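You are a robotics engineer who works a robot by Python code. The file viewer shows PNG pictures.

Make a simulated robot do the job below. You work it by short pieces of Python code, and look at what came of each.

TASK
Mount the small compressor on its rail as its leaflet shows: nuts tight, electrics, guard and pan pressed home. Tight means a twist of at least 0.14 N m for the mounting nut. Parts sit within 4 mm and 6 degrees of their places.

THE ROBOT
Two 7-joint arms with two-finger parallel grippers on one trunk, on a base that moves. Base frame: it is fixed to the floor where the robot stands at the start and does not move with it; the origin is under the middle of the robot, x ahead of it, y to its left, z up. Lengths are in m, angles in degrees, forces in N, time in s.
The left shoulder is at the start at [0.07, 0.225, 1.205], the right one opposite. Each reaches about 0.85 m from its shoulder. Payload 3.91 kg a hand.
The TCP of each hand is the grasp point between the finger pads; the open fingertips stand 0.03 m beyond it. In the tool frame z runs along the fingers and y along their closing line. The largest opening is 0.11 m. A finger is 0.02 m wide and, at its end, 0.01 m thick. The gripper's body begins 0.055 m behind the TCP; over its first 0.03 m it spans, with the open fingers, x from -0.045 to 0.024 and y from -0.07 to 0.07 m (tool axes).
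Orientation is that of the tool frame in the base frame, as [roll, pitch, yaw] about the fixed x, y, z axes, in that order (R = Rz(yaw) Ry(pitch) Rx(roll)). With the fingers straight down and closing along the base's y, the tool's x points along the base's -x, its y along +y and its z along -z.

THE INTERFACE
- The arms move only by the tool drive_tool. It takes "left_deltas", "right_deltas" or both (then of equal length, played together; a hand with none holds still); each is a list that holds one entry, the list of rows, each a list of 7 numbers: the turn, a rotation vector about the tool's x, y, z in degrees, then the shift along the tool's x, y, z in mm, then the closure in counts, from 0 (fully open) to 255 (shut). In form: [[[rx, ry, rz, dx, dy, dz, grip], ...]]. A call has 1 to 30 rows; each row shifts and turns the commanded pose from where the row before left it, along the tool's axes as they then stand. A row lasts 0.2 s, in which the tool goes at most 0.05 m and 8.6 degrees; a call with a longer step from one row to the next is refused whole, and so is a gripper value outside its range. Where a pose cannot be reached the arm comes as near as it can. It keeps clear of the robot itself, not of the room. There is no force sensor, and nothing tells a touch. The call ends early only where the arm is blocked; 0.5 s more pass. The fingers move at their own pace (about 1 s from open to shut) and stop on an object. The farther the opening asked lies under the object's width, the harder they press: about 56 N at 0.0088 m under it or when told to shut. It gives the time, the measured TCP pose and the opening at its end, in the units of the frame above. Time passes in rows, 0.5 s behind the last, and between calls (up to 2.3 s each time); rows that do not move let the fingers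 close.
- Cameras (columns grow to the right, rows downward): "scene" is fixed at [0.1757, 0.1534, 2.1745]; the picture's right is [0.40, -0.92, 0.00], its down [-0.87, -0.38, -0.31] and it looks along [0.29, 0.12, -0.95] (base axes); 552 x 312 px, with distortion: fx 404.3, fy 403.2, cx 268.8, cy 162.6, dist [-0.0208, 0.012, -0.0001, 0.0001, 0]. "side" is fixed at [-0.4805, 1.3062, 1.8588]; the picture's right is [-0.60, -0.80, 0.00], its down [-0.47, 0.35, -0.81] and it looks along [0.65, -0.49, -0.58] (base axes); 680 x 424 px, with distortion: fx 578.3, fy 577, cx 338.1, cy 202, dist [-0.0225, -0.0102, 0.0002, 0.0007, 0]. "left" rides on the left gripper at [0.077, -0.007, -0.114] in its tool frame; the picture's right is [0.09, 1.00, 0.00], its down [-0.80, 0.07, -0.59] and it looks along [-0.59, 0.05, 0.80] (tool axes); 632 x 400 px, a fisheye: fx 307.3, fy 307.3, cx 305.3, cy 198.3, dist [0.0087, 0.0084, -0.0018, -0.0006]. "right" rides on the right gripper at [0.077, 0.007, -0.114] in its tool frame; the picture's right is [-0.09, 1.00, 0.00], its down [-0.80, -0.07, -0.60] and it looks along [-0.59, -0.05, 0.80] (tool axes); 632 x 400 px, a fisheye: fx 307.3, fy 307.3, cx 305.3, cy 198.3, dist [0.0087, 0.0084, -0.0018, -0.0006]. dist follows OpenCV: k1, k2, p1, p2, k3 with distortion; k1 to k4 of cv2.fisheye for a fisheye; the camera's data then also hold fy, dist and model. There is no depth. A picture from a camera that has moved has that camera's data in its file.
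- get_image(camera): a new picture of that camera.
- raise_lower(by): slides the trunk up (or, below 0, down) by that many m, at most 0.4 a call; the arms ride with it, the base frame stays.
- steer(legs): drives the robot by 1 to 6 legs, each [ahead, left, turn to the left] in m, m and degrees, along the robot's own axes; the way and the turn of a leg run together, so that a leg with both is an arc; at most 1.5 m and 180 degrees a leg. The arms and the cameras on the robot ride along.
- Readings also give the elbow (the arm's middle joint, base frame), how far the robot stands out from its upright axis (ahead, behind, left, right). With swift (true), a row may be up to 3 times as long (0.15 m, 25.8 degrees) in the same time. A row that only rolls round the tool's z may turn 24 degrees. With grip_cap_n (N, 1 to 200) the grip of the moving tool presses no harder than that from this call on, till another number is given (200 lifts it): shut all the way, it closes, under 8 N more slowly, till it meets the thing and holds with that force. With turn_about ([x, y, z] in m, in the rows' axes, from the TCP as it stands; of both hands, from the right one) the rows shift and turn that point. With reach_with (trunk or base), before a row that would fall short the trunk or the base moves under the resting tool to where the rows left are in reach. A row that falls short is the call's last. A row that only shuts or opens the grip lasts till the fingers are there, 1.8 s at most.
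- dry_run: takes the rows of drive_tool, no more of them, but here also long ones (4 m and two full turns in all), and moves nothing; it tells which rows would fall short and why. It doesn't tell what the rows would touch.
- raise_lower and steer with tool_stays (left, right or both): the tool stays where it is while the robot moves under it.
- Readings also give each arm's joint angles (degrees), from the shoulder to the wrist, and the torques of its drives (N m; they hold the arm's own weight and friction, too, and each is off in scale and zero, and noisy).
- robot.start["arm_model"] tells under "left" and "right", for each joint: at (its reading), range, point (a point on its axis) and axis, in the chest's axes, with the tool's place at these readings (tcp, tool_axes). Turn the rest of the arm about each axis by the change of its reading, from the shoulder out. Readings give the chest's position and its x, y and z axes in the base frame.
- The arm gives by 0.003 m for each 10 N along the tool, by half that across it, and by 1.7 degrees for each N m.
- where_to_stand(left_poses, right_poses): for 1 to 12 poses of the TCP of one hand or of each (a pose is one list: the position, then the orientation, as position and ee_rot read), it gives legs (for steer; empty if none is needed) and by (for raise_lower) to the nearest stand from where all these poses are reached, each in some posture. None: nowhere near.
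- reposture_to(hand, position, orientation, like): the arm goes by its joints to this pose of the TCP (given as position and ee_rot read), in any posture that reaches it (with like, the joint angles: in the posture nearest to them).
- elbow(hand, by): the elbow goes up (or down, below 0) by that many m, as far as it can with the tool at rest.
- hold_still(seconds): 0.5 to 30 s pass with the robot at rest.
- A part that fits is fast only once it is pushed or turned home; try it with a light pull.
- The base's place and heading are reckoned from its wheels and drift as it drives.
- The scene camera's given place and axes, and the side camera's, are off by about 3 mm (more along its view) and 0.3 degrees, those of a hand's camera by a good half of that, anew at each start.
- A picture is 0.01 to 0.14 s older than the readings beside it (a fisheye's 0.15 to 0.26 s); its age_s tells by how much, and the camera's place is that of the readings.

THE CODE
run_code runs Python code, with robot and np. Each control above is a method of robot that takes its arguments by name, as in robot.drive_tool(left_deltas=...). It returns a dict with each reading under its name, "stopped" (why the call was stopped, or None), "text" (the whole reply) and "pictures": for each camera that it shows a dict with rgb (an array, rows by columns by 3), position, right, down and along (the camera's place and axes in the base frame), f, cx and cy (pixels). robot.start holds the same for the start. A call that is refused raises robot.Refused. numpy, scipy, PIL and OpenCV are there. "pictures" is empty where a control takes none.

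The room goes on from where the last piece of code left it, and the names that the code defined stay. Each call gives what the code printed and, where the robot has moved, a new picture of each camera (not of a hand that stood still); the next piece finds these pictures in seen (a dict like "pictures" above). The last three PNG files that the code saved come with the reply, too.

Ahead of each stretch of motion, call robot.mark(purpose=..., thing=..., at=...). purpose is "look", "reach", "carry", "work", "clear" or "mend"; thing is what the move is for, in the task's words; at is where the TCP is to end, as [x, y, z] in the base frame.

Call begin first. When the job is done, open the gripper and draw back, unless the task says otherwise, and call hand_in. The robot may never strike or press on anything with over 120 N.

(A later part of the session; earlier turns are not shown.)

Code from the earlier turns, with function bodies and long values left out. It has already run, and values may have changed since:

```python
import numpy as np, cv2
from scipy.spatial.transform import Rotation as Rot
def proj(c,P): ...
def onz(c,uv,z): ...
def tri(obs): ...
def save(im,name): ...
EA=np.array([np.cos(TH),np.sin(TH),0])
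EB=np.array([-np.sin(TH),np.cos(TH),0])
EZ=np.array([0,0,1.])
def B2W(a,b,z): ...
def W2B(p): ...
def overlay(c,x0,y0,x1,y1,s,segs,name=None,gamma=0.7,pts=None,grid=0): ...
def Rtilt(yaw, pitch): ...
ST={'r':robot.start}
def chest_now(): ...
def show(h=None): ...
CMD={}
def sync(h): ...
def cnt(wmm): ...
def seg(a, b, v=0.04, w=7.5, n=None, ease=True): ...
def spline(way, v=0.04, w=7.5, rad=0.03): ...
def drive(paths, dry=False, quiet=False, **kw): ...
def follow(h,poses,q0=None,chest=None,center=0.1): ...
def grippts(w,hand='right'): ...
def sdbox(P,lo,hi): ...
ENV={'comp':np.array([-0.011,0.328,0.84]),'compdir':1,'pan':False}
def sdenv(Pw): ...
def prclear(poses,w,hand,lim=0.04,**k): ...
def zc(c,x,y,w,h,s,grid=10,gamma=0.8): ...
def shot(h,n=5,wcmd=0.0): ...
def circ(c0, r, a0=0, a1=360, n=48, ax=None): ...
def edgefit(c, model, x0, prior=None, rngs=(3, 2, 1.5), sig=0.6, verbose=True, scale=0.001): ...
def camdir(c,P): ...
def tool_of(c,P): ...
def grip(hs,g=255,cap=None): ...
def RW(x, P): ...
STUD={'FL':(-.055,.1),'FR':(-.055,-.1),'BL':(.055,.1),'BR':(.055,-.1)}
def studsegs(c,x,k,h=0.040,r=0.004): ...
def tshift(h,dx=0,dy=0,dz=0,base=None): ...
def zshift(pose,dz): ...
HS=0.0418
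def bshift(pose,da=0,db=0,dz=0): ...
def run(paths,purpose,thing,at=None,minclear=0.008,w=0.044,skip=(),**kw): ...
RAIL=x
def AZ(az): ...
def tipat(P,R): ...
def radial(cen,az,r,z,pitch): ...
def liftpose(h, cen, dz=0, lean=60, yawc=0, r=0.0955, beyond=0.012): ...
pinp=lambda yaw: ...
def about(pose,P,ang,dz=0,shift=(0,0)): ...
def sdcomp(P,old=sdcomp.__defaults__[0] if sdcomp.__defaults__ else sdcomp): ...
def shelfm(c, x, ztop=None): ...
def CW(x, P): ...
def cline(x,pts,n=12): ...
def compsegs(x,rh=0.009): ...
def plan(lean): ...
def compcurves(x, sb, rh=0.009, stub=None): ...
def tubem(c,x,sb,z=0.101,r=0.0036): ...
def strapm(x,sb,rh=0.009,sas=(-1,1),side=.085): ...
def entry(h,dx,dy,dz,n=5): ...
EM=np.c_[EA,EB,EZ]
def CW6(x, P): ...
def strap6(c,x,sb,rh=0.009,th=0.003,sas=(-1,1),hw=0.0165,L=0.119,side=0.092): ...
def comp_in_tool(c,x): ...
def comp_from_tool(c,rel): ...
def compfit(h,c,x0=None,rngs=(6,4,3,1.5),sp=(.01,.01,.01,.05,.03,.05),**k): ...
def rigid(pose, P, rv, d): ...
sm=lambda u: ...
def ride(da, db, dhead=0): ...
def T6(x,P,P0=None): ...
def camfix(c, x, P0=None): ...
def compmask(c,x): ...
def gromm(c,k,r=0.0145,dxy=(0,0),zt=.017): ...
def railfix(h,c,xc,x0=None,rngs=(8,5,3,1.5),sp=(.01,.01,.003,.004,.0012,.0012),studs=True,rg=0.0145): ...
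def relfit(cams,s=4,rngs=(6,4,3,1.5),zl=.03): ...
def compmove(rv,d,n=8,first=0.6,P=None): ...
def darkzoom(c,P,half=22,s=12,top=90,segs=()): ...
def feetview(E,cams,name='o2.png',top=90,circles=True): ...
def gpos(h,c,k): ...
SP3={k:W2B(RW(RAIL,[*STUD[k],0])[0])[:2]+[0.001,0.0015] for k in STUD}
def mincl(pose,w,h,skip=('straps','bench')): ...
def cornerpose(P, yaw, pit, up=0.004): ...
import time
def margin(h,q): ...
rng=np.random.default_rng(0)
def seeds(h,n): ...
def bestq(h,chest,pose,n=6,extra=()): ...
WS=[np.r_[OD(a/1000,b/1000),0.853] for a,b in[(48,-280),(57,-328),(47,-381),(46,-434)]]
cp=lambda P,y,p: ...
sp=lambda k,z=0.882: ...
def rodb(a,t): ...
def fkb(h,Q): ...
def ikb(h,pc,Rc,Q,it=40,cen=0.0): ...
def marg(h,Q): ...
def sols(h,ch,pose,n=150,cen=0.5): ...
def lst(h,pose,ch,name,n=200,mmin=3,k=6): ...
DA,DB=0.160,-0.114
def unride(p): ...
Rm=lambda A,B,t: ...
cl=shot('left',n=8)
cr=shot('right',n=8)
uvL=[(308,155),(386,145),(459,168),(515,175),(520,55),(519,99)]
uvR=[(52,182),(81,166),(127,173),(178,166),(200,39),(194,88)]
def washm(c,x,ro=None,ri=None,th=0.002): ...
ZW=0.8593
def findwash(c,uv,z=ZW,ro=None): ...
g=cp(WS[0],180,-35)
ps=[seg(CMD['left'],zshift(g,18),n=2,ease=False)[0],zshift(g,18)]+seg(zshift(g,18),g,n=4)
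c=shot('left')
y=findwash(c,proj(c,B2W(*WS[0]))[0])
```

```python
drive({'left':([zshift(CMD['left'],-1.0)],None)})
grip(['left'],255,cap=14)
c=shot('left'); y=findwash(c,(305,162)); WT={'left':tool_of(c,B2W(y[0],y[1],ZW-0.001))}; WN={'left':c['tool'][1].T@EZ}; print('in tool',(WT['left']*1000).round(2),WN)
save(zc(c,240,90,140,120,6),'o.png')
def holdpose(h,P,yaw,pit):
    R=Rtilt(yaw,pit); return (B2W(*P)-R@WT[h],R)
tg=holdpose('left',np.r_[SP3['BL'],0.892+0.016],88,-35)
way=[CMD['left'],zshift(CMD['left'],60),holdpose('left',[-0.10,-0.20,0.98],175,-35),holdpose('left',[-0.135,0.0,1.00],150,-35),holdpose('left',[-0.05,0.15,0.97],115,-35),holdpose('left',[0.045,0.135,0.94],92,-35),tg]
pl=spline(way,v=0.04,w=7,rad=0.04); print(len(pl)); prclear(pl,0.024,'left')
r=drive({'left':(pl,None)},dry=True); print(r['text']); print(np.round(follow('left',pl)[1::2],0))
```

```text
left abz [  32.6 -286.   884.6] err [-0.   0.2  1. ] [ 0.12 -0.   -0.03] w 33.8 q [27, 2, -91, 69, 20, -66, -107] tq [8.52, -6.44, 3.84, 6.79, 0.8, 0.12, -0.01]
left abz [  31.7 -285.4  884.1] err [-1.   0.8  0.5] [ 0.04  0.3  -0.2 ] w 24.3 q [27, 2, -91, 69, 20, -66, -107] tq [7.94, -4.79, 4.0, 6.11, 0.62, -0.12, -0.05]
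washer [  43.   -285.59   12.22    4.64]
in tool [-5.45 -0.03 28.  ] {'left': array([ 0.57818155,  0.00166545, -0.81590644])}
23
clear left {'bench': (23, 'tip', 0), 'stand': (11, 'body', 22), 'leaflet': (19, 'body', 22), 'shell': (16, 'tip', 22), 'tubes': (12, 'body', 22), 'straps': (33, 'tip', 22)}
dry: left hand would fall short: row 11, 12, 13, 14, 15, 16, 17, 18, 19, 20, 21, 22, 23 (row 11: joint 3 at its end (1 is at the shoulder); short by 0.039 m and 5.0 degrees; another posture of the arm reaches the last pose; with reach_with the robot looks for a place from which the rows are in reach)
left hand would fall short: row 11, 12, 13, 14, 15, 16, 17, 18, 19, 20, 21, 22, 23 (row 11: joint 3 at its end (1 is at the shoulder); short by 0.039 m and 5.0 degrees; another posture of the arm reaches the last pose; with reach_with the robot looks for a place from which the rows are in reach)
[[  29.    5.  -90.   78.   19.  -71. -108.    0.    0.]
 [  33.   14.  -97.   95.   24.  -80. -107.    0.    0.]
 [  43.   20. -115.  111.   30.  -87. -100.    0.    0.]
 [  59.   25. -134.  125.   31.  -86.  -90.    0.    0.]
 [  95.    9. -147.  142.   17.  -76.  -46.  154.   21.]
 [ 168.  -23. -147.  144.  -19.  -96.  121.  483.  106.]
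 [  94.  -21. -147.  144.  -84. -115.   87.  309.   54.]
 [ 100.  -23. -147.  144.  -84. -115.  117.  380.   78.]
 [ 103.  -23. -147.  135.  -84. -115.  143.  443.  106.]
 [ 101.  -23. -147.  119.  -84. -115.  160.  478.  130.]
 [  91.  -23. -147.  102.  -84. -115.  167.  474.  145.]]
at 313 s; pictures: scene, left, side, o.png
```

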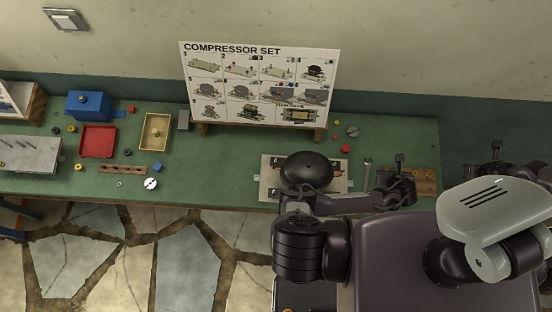

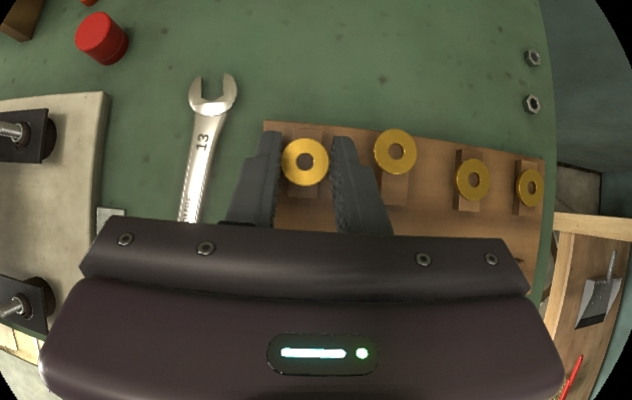

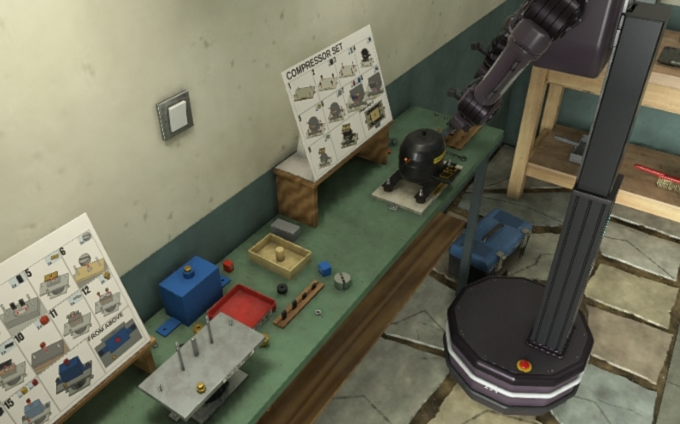

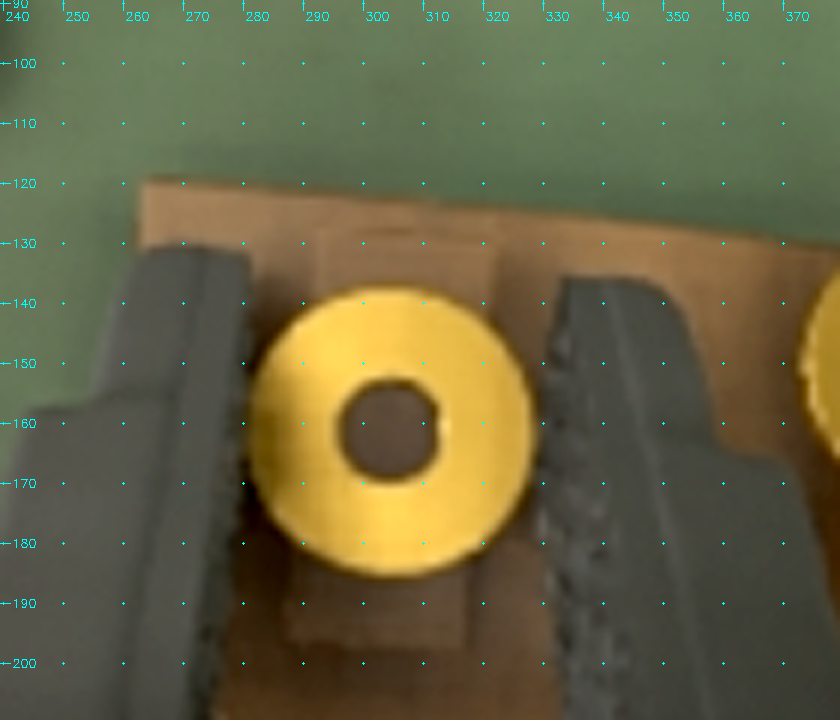

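```python
from scipy.optimize import minimize
GPT={}
def gpt(h,w):
    k=(h,round(w,3))
    if k not in GPT:
        g=grippts(w,h); X=np.concatenate(list(g.values())); 
        # thin out
        keep=[]; 
        for i in rng.permutation(len(X)):
            if not keep or np.linalg.norm(X[keep]-X[i],axis=1).min()>0.014: keep.append(i)
        GPT[k]=X[keep]
    return GPT[k]
O0=B2W(0,0,0)
def tob(P): return (P-O0)@EM
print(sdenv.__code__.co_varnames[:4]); t=sdenv(np.array([[0,0,1.1]])+O0*0); print({k:np.round(v,3) for k,v in t.items()})
t=sdenv(np.array([B2W(0,0,1.1)])); print({k:np.round(v,3) for k,v in t.items()}); print(len(gpt('left',0.024)))
```

```text
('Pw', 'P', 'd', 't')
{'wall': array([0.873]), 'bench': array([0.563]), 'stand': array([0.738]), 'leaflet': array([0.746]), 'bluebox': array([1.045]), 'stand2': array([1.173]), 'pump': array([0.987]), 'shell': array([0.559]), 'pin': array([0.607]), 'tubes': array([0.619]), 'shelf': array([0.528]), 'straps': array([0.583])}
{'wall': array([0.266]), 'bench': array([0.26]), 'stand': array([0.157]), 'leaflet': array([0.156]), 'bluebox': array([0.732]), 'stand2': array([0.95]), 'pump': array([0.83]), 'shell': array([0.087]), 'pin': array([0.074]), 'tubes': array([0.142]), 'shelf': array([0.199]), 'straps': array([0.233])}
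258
at 313 s; pictures: none, as the robot has not moved
```

```python
def envd(Pw,skip=()):
    d=sdenv(Pw); return np.min([v for k,v in d.items() if k not in skip],0)
def qposes(h,Q,ch):
    p,R,P,A=fkb(h,Q); return ch[0]+p@ch[1].T,ch[1]@R,ch[0]+P@ch[1].T
def qclear(h,Q,ch,w,extra=None):
    p,R,P=qposes(h,Q,ch); X=gpt(h,w)
    if extra is not None: X=np.vstack([X,extra])
    W=p[:,None]+np.einsum('nij,kj->nki',R,X); d=envd(W.reshape(-1,3)).reshape(len(Q),-1).min(1)
    F=P[:,3][:,None]+np.linspace(0,1,6)[None,:,None]*(P[:,4]-P[:,3])[:,None]; f=envd(F.reshape(-1,3)).reshape(len(Q),-1).min(1)-0.06
    return np.minimum(d,f),p,R
def jplan(h,q0,q1,w=0.024,ch=None,want=0.03,N=18,tries=3,extra=None,mwant=10):
    ch=chest_now() if ch is None else ch; t=np.linspace(0,1,N)[:,None]; q0=np.array(q0,float); q1=np.array(q1,float)
    def Qof(x,t=t): return q0+(q1-q0)*t+6.75*t*(1-t)**2*x[:7]+6.75*t*t*(1-t)*x[7:]
    d0=qclear(h,np.array([q0,q1]),ch,w,extra)[0]; m0=marg(h,np.array([q0,q1]))
    need=np.minimum(want,np.minimum(d0[0]-0.001+0.25*t[:,0],d0[1]-0.001+0.25*(1-t[:,0]))); mneed=np.minimum(mwant,np.minimum(m0[0]+60*t[:,0],m0[1]+60*(1-t[:,0])))
    def res(x):
        Q=Qof(x); d,p,R=qclear(h,Q,ch,w,extra); dr=Rot.from_matrix(R[:-1].transpose(0,2,1)@R[1:]).as_rotvec()
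        return np.r_[np.diff(p,axis=0).ravel()*10,dr.ravel()*1.2,np.radians(np.diff(Q,axis=0)).ravel()*0.8,np.maximum(0,need-d)*120,np.maximum(0,mneed-marg(h,Q))*0.15]
    from scipy.optimize import least_squares
    best=None
    for k in range(tries):
        r=least_squares(res,np.zeros(14) if k==0 else rng.normal(0,12,14),diff_step=None,x_scale=10,max_nfev=25,jac=lambda x:(lambda f0:np.array([(res(x+np.eye(14)[i]*0.3)-f0)/0.3 for i in range(14)]).T)(res(x)))
        if best is None or r.cost<best.cost: best=r
    Q=Qof(best.x,np.linspace(0,1,60)[:,None]); d,p,R=qclear(h,Q,ch,w,extra); print('plan cost %.2f clear mid %.0f mm, margin %.0f, length %.0f mm'%(best.cost,d[8:-8].min()*1000,marg(h,Q).min(),np.linalg.norm(np.diff(p,axis=0),axis=1).sum()*1000))
    return Q,list(zip(p,R))
def resample(poses,v=0.04,w=7.5,ease=2,nmax=30):
    # rows along a dense list of poses, with a soft start and end
    P=np.array([p for p,_ in poses]); Rr=Rot.from_matrix(np.array([R for _,R in poses]))
    ds=np.maximum(np.linalg.norm(np.diff(P,axis=0),axis=1)/v,np.degrees((Rr[:-1].inv()*Rr[1:]).magnitude())/w)+1e-6; S=np.r_[0,np.cumsum(ds)]
    n=int(np.ceil(S[-1]+ease)); sp=np.minimum(1,np.minimum((np.arange(n)+1)/(ease+1),(n-np.arange(n))/(ease+1))); u=np.cumsum(sp)/sp.sum()*S[-1]; u[-1]=S[-1]
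    from scipy.spatial.transform import Slerp
    Rs=Slerp(S,Rr)(np.clip(u,0,S[-1])).as_matrix(); return [(np.array([np.interp(x,S,P[:,i]) for i in range(3)]),R) for x,R in zip(u,Rs)]
def warp(poses,a,b):
    # make the dense path begin at the pose a and end at the pose b
    n=len(poses); out=[]; d0=a[0]-poses[0][0]; d1=b[0]-poses[-1][0]; r0=Rot.from_matrix(a[1]@poses[0][1].T).as_rotvec(); r1=Rot.from_matrix(b[1]@poses[-1][1].T).as_rotvec()
    for i,(p,R) in enumerate(poses):
        t=i/(n-1); out.append((p+d0*(1-t)+d1*t,Rot.from_rotvec(r0*(1-t)+r1*t).as_matrix()@R))
    return out
def nearq(h,pose,q,ch=None,cen=0.3):
    ch=chest_now() if ch is None else ch; Q,e,er,_=ikb(h,ch[1].T@(pose[0]-ch[0]),ch[1].T@pose[1],np.array([q],float),it=60,cen=cen); assert e[0]<1e-3 and er[0]<.3,(e,er); return Q[0]
def line(a,b,n=6): return [a]+seg(a,b,n=n,ease=False)
t0=time.time(); qn=np.array(ST['r']['left_joint angles']); up=zshift(CMD['left'],25); pre=zshift(tg,15)
q0=nearq('left',up,qn,cen=0); q1=nearq('left',pre,[71,52,-128,74,-20,33,-150]); print(q0.round(),q1.round())
Q,ps=jplan('left',q0,q1); print(time.time()-t0)
pl=resample(line(CMD['left'],up)[:-1]+warp(ps,up,pre)+line(pre,tg)[1:]); print(len(pl)); print([ (W2B(p[0])*1000).round().astype(int).tolist() for p in pl]); print(Q[::6].round())
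prclear(pl,0.024,'left'); r=drive({'left':(pl[:30],None)},dry=True)
```

```text
[  28.    4.  -90.   75.   19.  -69. -108.] [  70.   59. -115.   79.  -34.   30. -158.]
plan cost 1.94 clear mid 28 mm, margin 14, length 693 mm
24.695717334747314
22
[[33, -286, 896], [20, -283, 908], [-16, -270, 906], [-49, -251, 904], [-78, -226, 903], [-103, -198, 903], [-124, -166, 903], [-142, -132, 905], [-156, -97, 908], [-167, -61, 912], [-173, -24, 917], [-173, 14, 922], [-165, 51, 926], [-148, 79, 927], [-126, 102, 928], [-100, 118, 929], [-69, 129, 932], [-35, 133, 935], [0, 129, 940], [36, 116, 946], [56, 105, 947], [56, 105, 934]]
[[  28.    4.  -90.   75.   19.  -69. -108.]
 [  27.   18.  -96.   92.   16.  -66. -102.]
 [  28.   32. -103.  105.   13.  -60.  -99.]
 [  33.   46. -110.  114.    9.  -50.  -98.]
 [  39.   59. -116.  120.    4.  -39. -100.]
 [  46.   70. -122.  121.   -1.  -26. -104.]
 [  53.   78. -126.  119.   -7.  -13. -111.]
 [  60.   81. -127.  113.  -13.    1. -120.]
 [  66.   79. -126.  104.  -20.   13. -131.]
 [  69.   71. -122.   92.  -27.   23. -145.]]
clear left {'bench': (26, 'tip', 0), 'stand': (11, 'body', 21), 'leaflet': (19, 'body', 20), 'shell': (15, 'tip', 20), 'tubes': (10, 'finger', 19), 'shelf': (29, 'tip', 12), 'straps': (28, 'tip', 15)}
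dry: every row is in reach
at 313 s; pictures: scene, side
```

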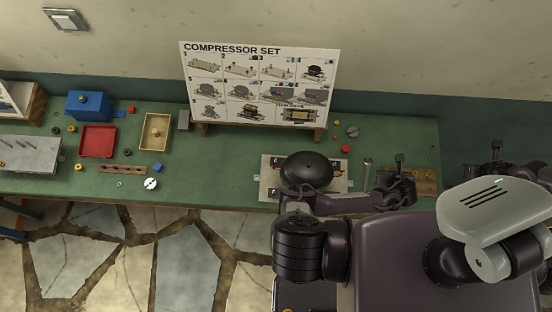

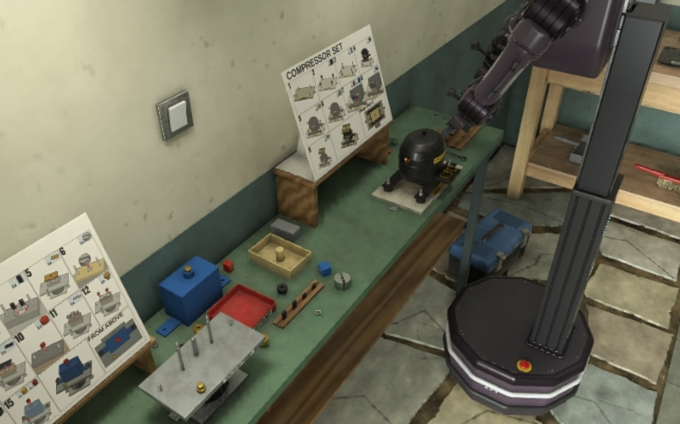

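```python
sdenv0=sdenv
def sdcyl(P,c,r,z0,z1):
    d=np.c_[np.linalg.norm(P[:,:2]-c,axis=1)-r,np.maximum(z0-P[:,2],P[:,2]-z1)]; return np.minimum(d.max(1),0)+np.linalg.norm(np.maximum(d,0),axis=1)
ENV['nostud']=None
def sdenv(Pw):
    d=sdenv0(Pw); P=tob(Pw)
    d['studs']=np.min([sdcyl(P,SP3[k],0.008,0.85,0.893) for k in SP3 if k!=ENV['nostud']],0)
    d['plate']=sdbox(P,[RAIL[0]-.085,RAIL[1]-.15,.83],[RAIL[0]+.085,RAIL[1]+.15,.851])
    d['board']=sdbox(P,[-.04,-.46,.83],[.07,-.258,.862])
    d['small']=np.min([sdcyl(P,np.array(c),r,0.83,z) for c,r,z in SMALL],0)
    return d
SMALL=[((0.116,-0.146),0.017,0.868),((0.165,-0.112),0.009,0.855),((0.22,-0.117),0.011,0.862),((0.183,-0.176),0.023,0.872)]
xc=np.r_[ENV['comp'],0.01,0,0]
xr,m=railfix('right',cl,xc,np.zeros(6),rngs=(8,5,3,1.5))
x,mc,H=compfit('right',cl,xc,rngs=(6,4,3,1.5),sp=(.01,.01,.003,.03,.002,.002))
d=camfix(cl,xr)
save(overlay(cl,0,60,200,330,4,[(k,(255,0,255)) for k in mc]+[(k,(0,255,255)) for k in m]+[(T6(xr,k),(255,255,0)) for kk in('FR','BR') for k in studsegs(d,RAIL,kk,h=HS)]),'o.png')
for k in('FR','BR'): print(k,(W2B(T6(xr,RW(RAIL,[*STUD[k],HS]))[0])*1000).round(1),SP3[k]*1000)
```

```text
fit rms px 0.29 used [32, 11, 16, 7]
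 rail [-0.1  1.5  1.2] [ 0.14  0.01 -0.17]
  fit rms px 0.46 used [4, 8, 3, 0, 6, 4, 5, 7, 2, 8]
right [  0.6 -12.9 875.6] [ 1.31 -0.06 -0.09] holes [[-52.1, -114.1, 875.6], [57.8, -111.6, 875.8]]
FR [ -57.2 -105.4  892.7] [ -55.80858413 -105.5181544 ]
BR [  52.8 -106.4  892.7] [  54.18936178 -106.19038709]
at 313 s; pictures: o.png
```

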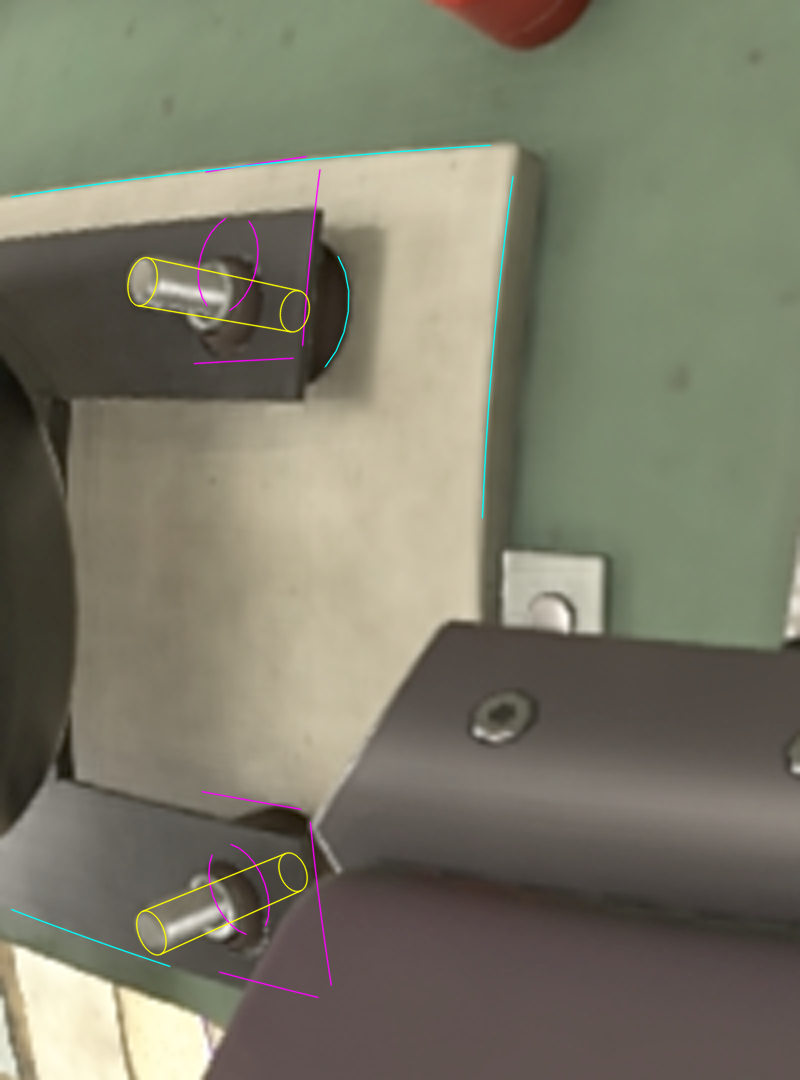

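```python
ENV['nostud']='BL'
up=zshift(CMD['left'],32); pre=bshift(tg,-3,8,16)
q0=nearq('left',up,qn,cen=0); q1=nearq('left',pre,[71,52,-128,74,-20,33,-150])
Q,ps=jplan('left',q0,q1,tries=1)
pl=resample(line(CMD['left'],up)[:-1]+warp(ps,up,pre)+line(pre,tg)[1:],v=0.04); print(len(pl)); print([ (W2B(p[0])*1000).round().astype(int).tolist() for p in pl])
run({'left':(pl,None)},'carry','washer',at=holdpose('left',np.r_[SP3['BL'],0.877],88,-35)[0],w=0.024,minclear=0.006,skip=('board',))
c=shot('left'); save(zc(c,200,60,220,170,5),'o.png')
```

```text
plan cost 93.05 clear mid -20 mm, margin 14, length 507 mm
20
[[33, -286, 896], [36, -287, 917], [53, -291, 924], [69, -291, 928], [84, -286, 930], [98, -276, 930], [111, -261, 928], [123, -240, 924], [133, -212, 920], [141, -178, 914], [145, -140, 910], [145, -102, 907], [141, -64, 906], [133, -26, 907], [122, 10, 911], [107, 45, 917], [88, 76, 926], [65, 103, 941], [54, 111, 945], [56, 105, 934]]
clear left {'bench': (26, 'tip', 0), 'stand': (-9, 'body', 13), 'leaflet': (-17, 'body', 12), 'shell': (-21, 'body', 12), 'pin': (13, 'wrist', 11), 'tubes': (12, 'body', 19), 'straps': (23, 'tip', 15), 'studs': (18, 'body', 10), 'small': (10, 'tip', 10)}
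Traceback (most recent call last):
  File "code150", line 6, in <module>
    run({'left':(pl,None)},'carry','washer',at=holdpose('left',np.r_[SP3['BL'],0.877],88,-35)[0],w=0.024,minclear=0.006,skip=('board',))
    ~~~^^^^^^^^^^^^^^^^^^^^^^^^^^^^^^^^^^^^^^^^^^^^^^^^^^^^^^^^^^^^^^^^^^^^^^^^^^^^^^^^^^^^^^^^^^^^^^^^^^^^^^^^^^^^^^^^^^^^^^^^^^^^^^^^^
  File "code42", line 4, in run
    if prclear(ps,w,h,lim=0.03,skip=skip)<minclear: raise RuntimeError('too close')
                                                    ^^^^^^^^^^^^^^^^^^^^^^^^^^^^^^^
RuntimeError: too close
at 313 s; pictures: none, as the robot has not moved
```

```python
from scipy.optimize import least_squares
def jplan(h,q0,q1,w=0.024,ch=None,want=0.03,N=16,via=None,extra=None,mwant=10,nfev=14):
    ch=chest_now() if ch is None else ch; t=np.linspace(0,1,N)[:,None]; q0=np.array(q0,float); q1=np.array(q1,float)
    def Qof(x,t=t): return q0+(q1-q0)*t+6.75*t*(1-t)**2*x[:7]+6.75*t*t*(1-t)*x[7:]
    d0=qclear(h,np.array([q0,q1]),ch,w,extra)[0]; m0=marg(h,np.array([q0,q1]))
    need=np.minimum(want,np.minimum(d0[0]-0.001+0.25*t[:,0],d0[1]-0.001+0.25*(1-t[:,0]))); mneed=np.minimum(mwant,np.minimum(m0[0]+60*t[:,0],m0[1]+60*(1-t[:,0])))
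    def res(x):
        Q=Qof(x); d,p,R=qclear(h,Q,ch,w,extra); dr=Rot.from_matrix(R[:-1].transpose(0,2,1)@R[1:]).as_rotvec()
        return np.r_[np.diff(p,axis=0).ravel()*10,dr.ravel()*1.2,np.radians(np.diff(Q,axis=0)).ravel()*0.8,np.maximum(0,need-d)*120,np.maximum(0,mneed-marg(h,Q))*0.15]
    x0=np.zeros(14)
    if via is not None:
        qm=(q0+q1)/2
        for k in range(8):
            p,R,P,A=fkb(h,qm[None]); J=np.cross(A[0],p[0]-P[0]).T; qm=qm+np.degrees(np.linalg.pinv(J)@(ch[1].T@(B2W(*via)-ch[0])-p[0]))*0.6
        dl=(qm-(q0+q1)/2)/1.6875; x0=np.r_[dl,dl]
    r=least_squares(res,x0,x_scale=10,max_nfev=nfev,jac=lambda x:(lambda f0:np.array([(res(x+np.eye(14)[i]*0.3)-f0)/0.3 for i in range(14)]).T)(res(x)))
    Q=Qof(r.x,np.linspace(0,1,60)[:,None]); d,p,R=qclear(h,Q,ch,w,extra); print('plan cost %.2f clear mid %.0f mm, margin %.0f, length %.0f mm'%(r.cost,d[8:-8].min()*1000,marg(h,Q).min(),np.linalg.norm(np.diff(p,axis=0),axis=1).sum()*1000))
    return Q,list(zip(p,R))
Q,ps=jplan('left',q0,q1,via=(-0.17,-0.02,0.93))
pl=resample(line(CMD['left'],up)[:-1]+warp(ps,up,pre)+line(pre,tg)[1:],v=0.04); print(len(pl)); print([ (W2B(p[0])*1000).round().astype(int).tolist() for p in pl])
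run({'left':(pl,None)},'carry','washer',at=holdpose('left',np.r_[SP3['BL'],0.877],88,-35)[0],w=0.024,minclear=0.006,skip=('board',))
c=shot('left'); save(zc(c,200,60,220,170,5),'o.png')
```

```text
plan cost 2.03 clear mid 25 mm, margin 9, length 638 mm
21
[[33, -286, 897], [31, -283, 916], [19, -266, 919], [2, -246, 923], [-21, -221, 928], [-47, -193, 933], [-73, -164, 938], [-97, -134, 944], [-120, -103, 950], [-140, -70, 958], [-153, -35, 967], [-151, 2, 971], [-139, 33, 969], [-121, 62, 965], [-99, 90, 959], [-70, 117, 955], [-37, 136, 952], [2, 141, 951], [38, 128, 950], [54, 111, 946], [56, 105, 934]]
clear left {'bench': (26, 'tip', 0), 'stand': (11, 'body', 20), 'leaflet': (19, 'body', 20), 'shell': (16, 'tip', 20), 'tubes': (12, 'body', 20), 'shelf': (25, 'tip', 12)}
dry: every row is in reach
left abz [ 54.7 104.5 934.4] err [-1.1 -0.9  0.3] [0.09 0.   0.29] w 24.2 q [45, 58, -78, 75, -52, 21, -172] tq [11.76, 6.65, 7.04, 2.06, 0.09, 0.6, -0.07]
at 319 s; pictures: scene, left, side, o.png
```

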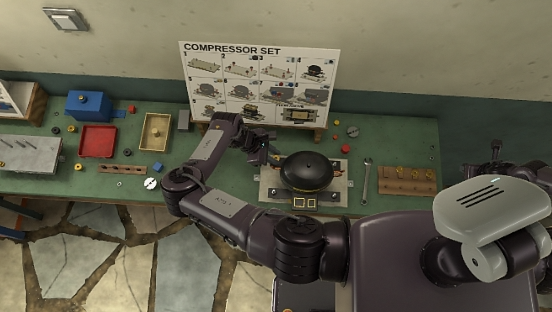

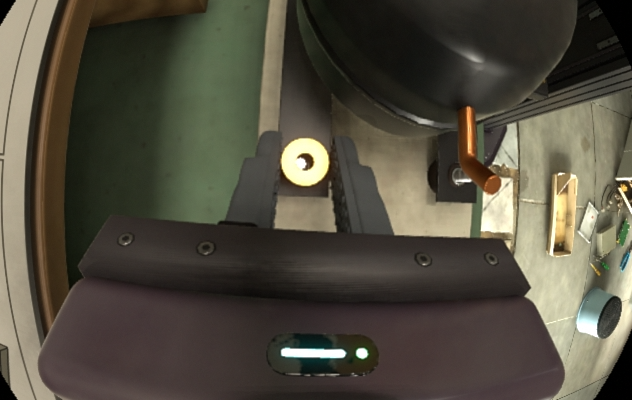

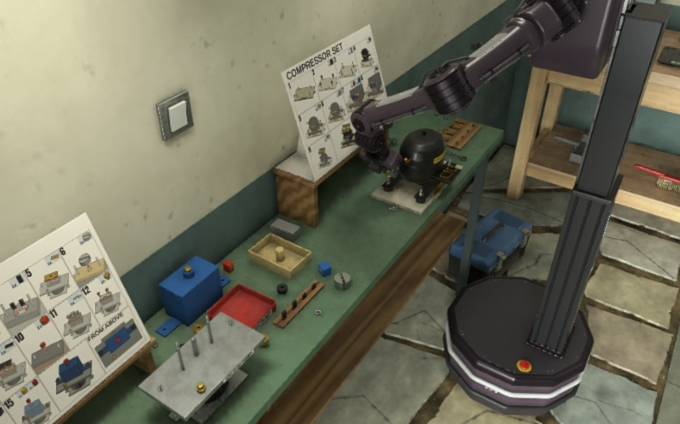

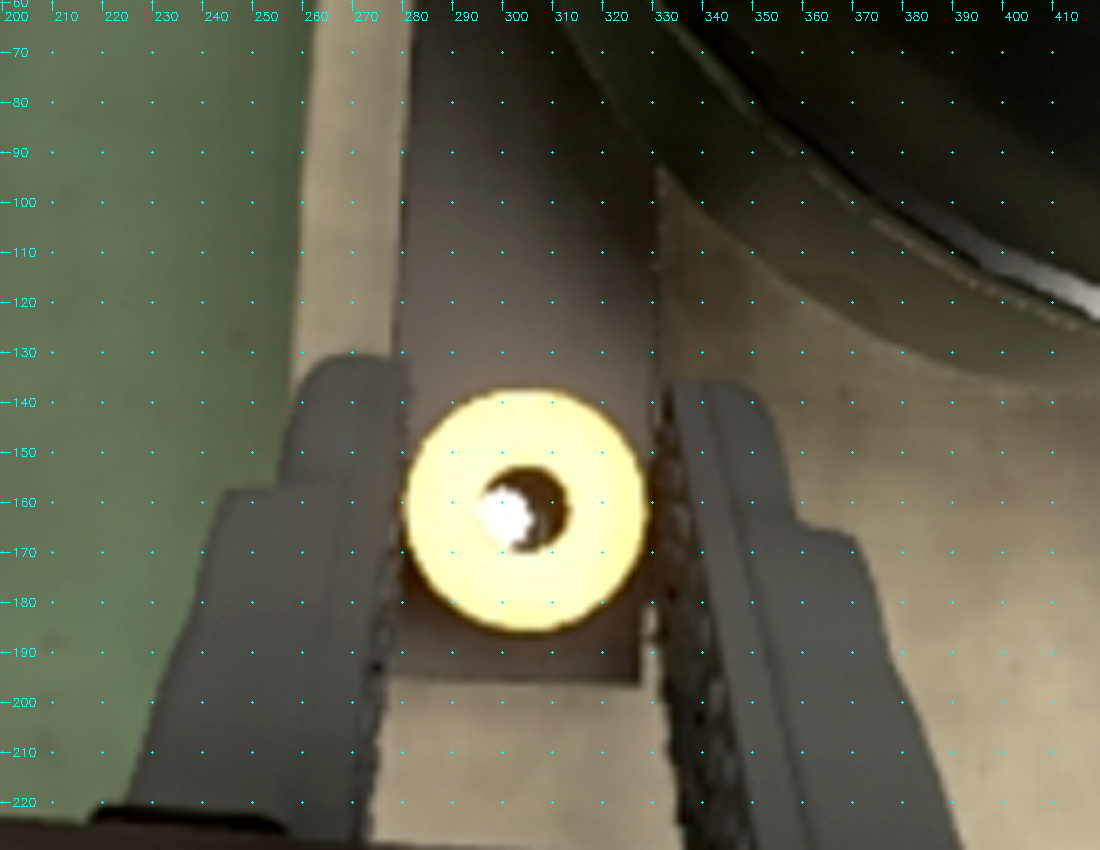

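```python
c=shot('left',n=8)
def heldw(c,h):
    # the held washer: centre of its top face at the known depth
    p,R=c['tool']; P=p+R@WT[h]; z=W2B(P)[2]+0.001; y=edgefit(c,lambda y:washm(c,[y[0],y[1],z],y[2],y[3]),[*W2B(P)[:2],.0122,.0046],rngs=(3,2,1.5),verbose=False)
    print('held',(y*1000).round(2),'z %.1f'%(z*1000),'was',(W2B(P)[:2]*1000).round(2)); return np.r_[y[:2],z-0.001]
Wp=heldw(c,'left')
s=W2B(onz(c,(300.2,162.8),0.892)); print('stud',s*1000,'delta',(s-Wp)*1000,'SP3',SP3['BL']*1000)
sg=[(circ(B2W(*s),0.004),(0,255,255)),(circ(B2W(*s),0.003),(0,255,255)),(circ(B2W(*s[:2],0.875),0.006),(0,255,0))]
F=np.r_[s[:2]+SP3['FL']-SP3['BL'],0.892]
save(np.hstack([overlay(c,284,141,324,181,16,[],gamma=1.6),overlay(c,284,141,324,181,16,sg,gamma=1.6),overlay(c,440,155,480,195,16,[(circ(B2W(*F),0.004),(0,255,255)),(circ(B2W(*F[:2],0.875),0.006),(0,255,0))])]),'o.png')
```

```text
held [53.98 93.45 12.3   4.59] z 909.5 was [54.01 93.48]
stud [ 55.6994186  92.7752848 892.       ] delta [  1.72250552  -0.67808925 -16.45348447] SP3 [55.41160302 93.80587819]
at 319 s; pictures: o.png
```

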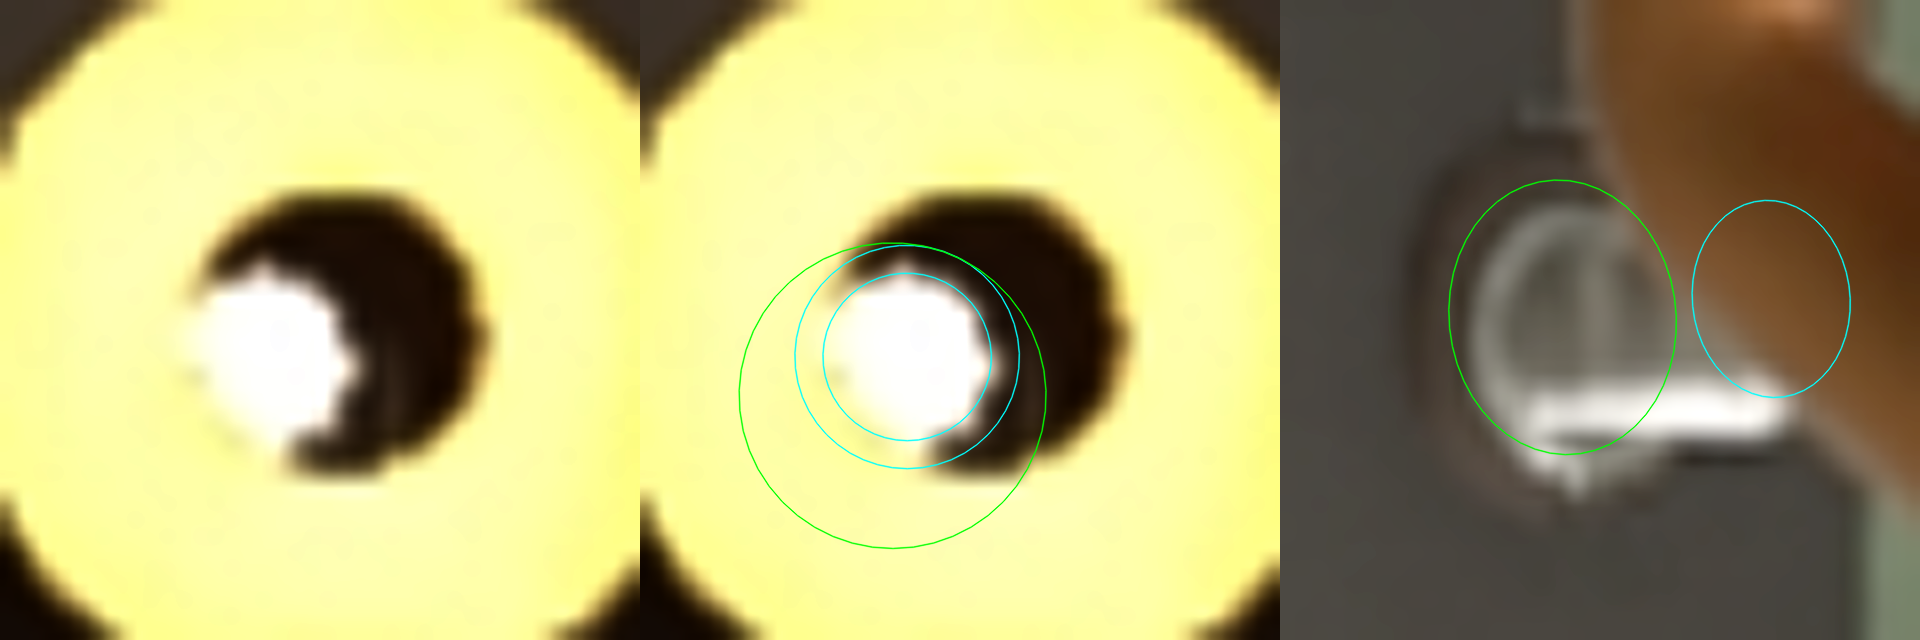

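```python
def down(h,da,db,dz,n=5):
    s=np.arange(1,n+1)/n; ul=sm(s/0.45); uz=sm(s); return [bshift(CMD[h],da*ul[i],db*ul[i],dz*uz[i]) for i in range(n)]
def studin(c,Wp,zs=0.892,g=None,name='o.png',r=0.003,gamma=1.4):
    # the stud's flat top, seen through the hole of the held part
    g=Wp[:2] if g is None else g
    y=edgefit(c,lambda y:[circ(B2W(y[0],y[1],zs),r,0,345,20)],g,rngs=(3,2,1.2),verbose=True); d=(np.r_[y,zs]-Wp)*1000; print('stud',(y*1000).round(2),'delta',d.round(2))
    u,v=proj(c,B2W(*Wp))[0]; bx=(int(u)-20,int(v)-20,int(u)+20,int(v)+20)
    save(np.hstack([overlay(c,*bx,14,[],gamma=gamma),overlay(c,*bx,14,[(circ(B2W(*y,zs),r),(0,255,255)),(circ(B2W(*Wp[:2],zs),r),(255,0,255))],gamma=gamma)]),name); return d
drive({'left':(down('left',1.7,-0.7,-13),None)})
c=shot('left'); Wp=heldw(c,'left'); d=studin(c,Wp,g=s[:2])
```

```text
left abz [ 56.3 106.3 921.3] err [-1.2  1.6  0.2] [0.09 0.   0.29] w 24.2 q [46, 56, -81, 71, -50, 22, -173] tq [11.15, 7.1, 6.88, 2.39, 0.26, 0.4, 0.03]
held [55.88 93.31 12.31  4.3 ] z 896.3 was [55.83 93.32]
  fit rms px 0.27 used [20]
stud [54.78 92.7 ] delta [-1.1  -0.61 -3.27]
at 320 s; pictures: scene, left, side, o.png
```

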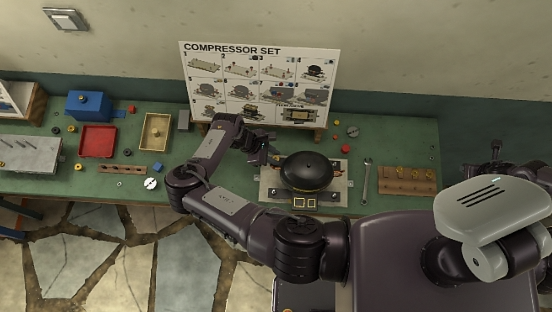

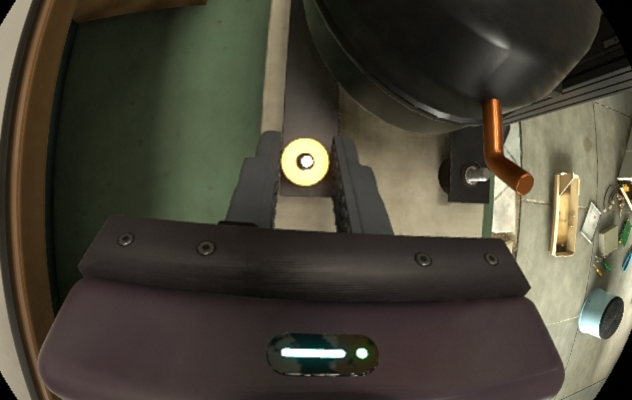

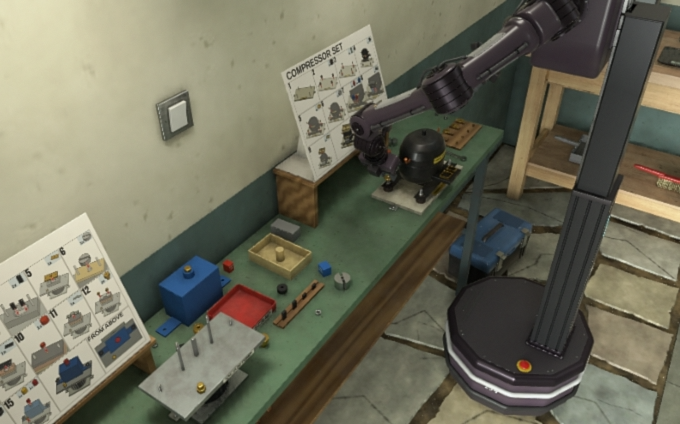

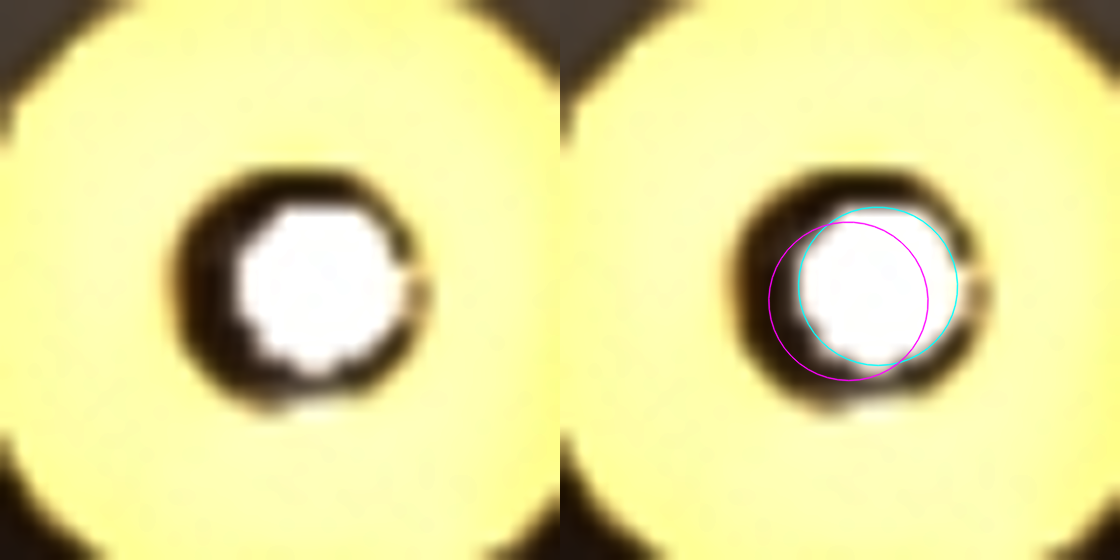

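```python
ps=[bshift(CMD['left'],-0.6,-0.3,-0.8),bshift(CMD['left'],-0.9,-0.5,-2.5),bshift(CMD['left'],-0.9,-0.5,-5.5),bshift(CMD['left'],-0.9,-0.5,-10),bshift(CMD['left'],-0.9,-0.5,-14.5),bshift(CMD['left'],-0.9,-0.5,-17.5)]
prclear(ps,0.034,'left',lim=0.02)
drive({'left':(ps,None)})
c=shot('left'); Wp=heldw(c,'left'); save(zc(c,250,110,110,100,8,gamma=1.2),'o.png')
```

```text
clear left {'stand': (10, 'body', 0), 'leaflet': (19, 'body', 0), 'shell': (16, 'tip', 0), 'tubes': (10, 'body', 1), 'straps': (3, 'tip', 5)}
left abz [ 55.5 104.  904.9] err [-1.1 -0.2  1.3] [0.19 0.2  0.29] w 24.2 q [46, 54, -84, 68, -48, 24, -174] tq [10.53, 5.77, 5.19, 1.45, 0.17, 0.1, -0.05]
held [55.17 92.5  12.32  4.64] z 879.8 was [55.2  92.53]
at 322 s; pictures: scene, left, side, o.png
```

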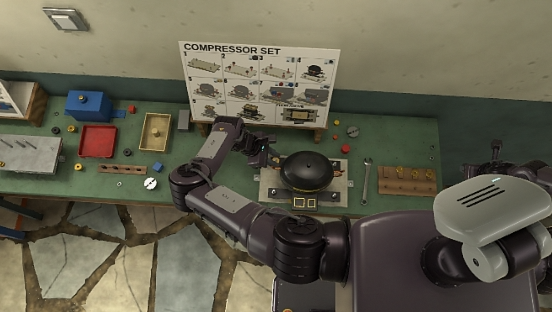

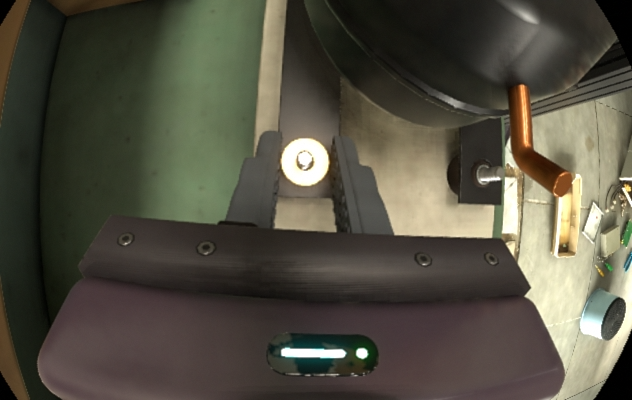

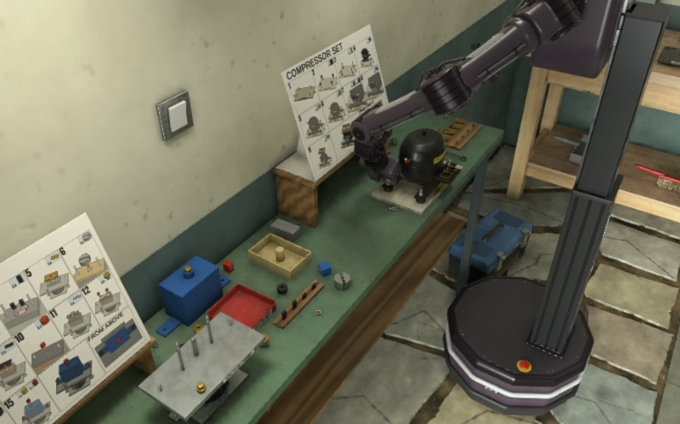

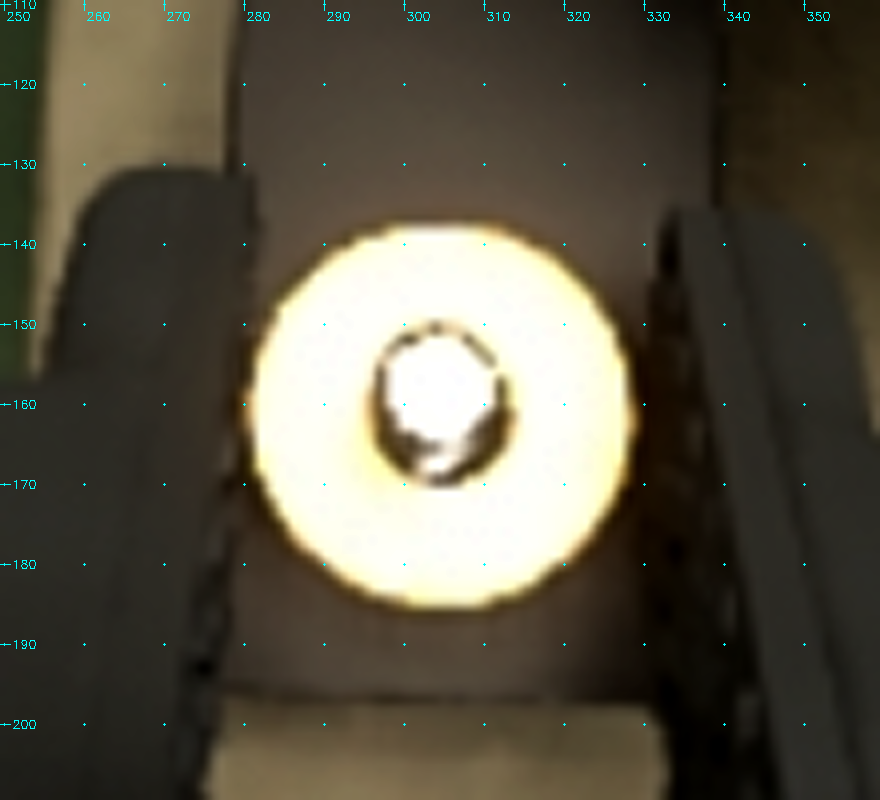

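```python
ENV['nostud']='BL'
rel=zshift(CMD['left'],-2.0); out=tshift('left',dz=-42,base=rel)
g2=cp(WS[1]-[0,0,0.001],180,-35); hov=zshift(g2,14); pre=zshift(g2,36)
qn=np.array(ST['r']['left_joint angles']); q0=nearq('left',out,qn); q1=nearq('left',pre,[28,4,-90,75,19,-69,-108])
ENV['nostud']=None
Q,ps=jplan('left',q0,q1,via=(-0.15,-0.02,0.96),w=0.034)
pl=resample(line(rel,out)[:-1]+warp(ps,out,pre)+line(pre,hov)[1:],v=0.042); print(len(pl)); print([ (W2B(p[0])*1000).round().astype(int).tolist() for p in pl])
prclear(pl,0.034,'left'); print(np.linalg.norm(W2B(hov[0])-W2B(CMD['right'][0])))
paths={'left':([rel,rel]+pl,[255,cnt(34)]+[cnt(34)]*len(pl))}
r=drive(paths,dry=True)
```

```text
plan cost 2.32 clear mid 29 mm, margin 13, length 690 mm
22
[[57, 112, 913], [57, 128, 936], [27, 146, 948], [-6, 155, 961], [-44, 150, 971], [-79, 129, 974], [-105, 96, 974], [-121, 58, 974], [-128, 17, 975], [-126, -24, 980], [-118, -61, 985], [-107, -90, 989], [-93, -114, 990], [-78, -135, 987], [-61, -157, 980], [-41, -183, 970], [-18, -214, 958], [5, -247, 946], [25, -282, 936], [40, -318, 925], [42, -334, 911], [42, -334, 898]]
clear left {'bench': (27, 'tip', 21), 'stand': (9, 'body', 1), 'leaflet': (18, 'body', 1), 'shell': (25, 'body', 10), 'tubes': (18, 'body', 0), 'shelf': (25, 'tip', 8), 'straps': (12, 'tip', 0), 'studs': (8, 'tip', 0), 'plate': (32, 'tip', 0), 'board': (5, 'tip', 21)}
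0.21149388791662854
dry: every row is in reach
at 322 s; pictures: scene, side
```

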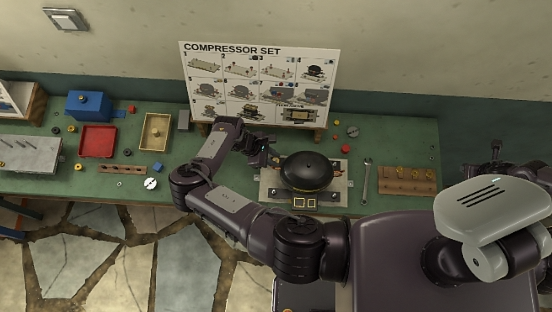

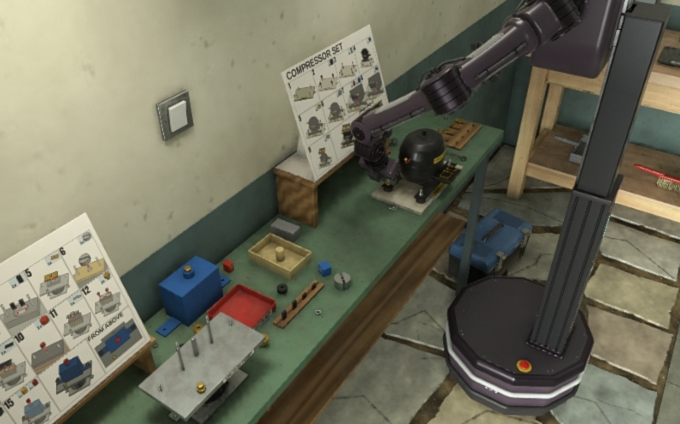

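```python
out2=bshift(out,-5,0,0)
pl=resample(line(rel,out2)[:-1]+warp(ps,out2,pre)+line(pre,hov)[1:],v=0.042)
drive({'left':([rel,rel],[255,cnt(34)])})
cA=shot('left',n=2)
run({'left':(pl,None)},'reach','washer',at=g2[0],w=0.034,minclear=0.004)
c=shot('left'); y=findwash(c,proj(c,B2W(*WS[1]))[0]); print('in tool',(tool_of(c,B2W(y[0],y[1],ZW-0.001))*1000).round(2))
save(np.hstack([zc(cA,250,110,110,100,6,gamma=1.2),zc(c,250,110,110,100,6)]),'o.png')
```

```text
left abz [ 54.7 104.  902.2] err [-1.9 -0.2  0.6] [-0.05  0.4   0.21] w 34.4 q [46, 54, -84, 67, -48, 24, -174] tq [11.31, 5.76, 5.97, 1.65, 0.37, -0.06, -0.06]
clear left {'bench': (27, 'tip', 21), 'stand': (12, 'body', 0), 'leaflet': (21, 'body', 0), 'shell': (25, 'tip', 0), 'tubes': (18, 'body', 0), 'shelf': (25, 'tip', 8), 'straps': (12, 'tip', 0), 'studs': (8, 'tip', 0), 'board': (5, 'tip', 21)}
dry: every row is in reach
left abz [  40.8 -335.6  897.8] err [-1.5 -1.2  0.2] [ 0.01 -0.2   0.13] w 34.1 q [31, -6, -91, 61, 10, -67, -98] tq [9.28, -7.45, 4.28, 6.99, 0.77, 0.07, -0.06]
washer [  53.11 -334.4    12.16    4.5 ]
in tool [-12.65  -1.33  39.1 ]
at 328 s; pictures: scene, left, side, o.png
```

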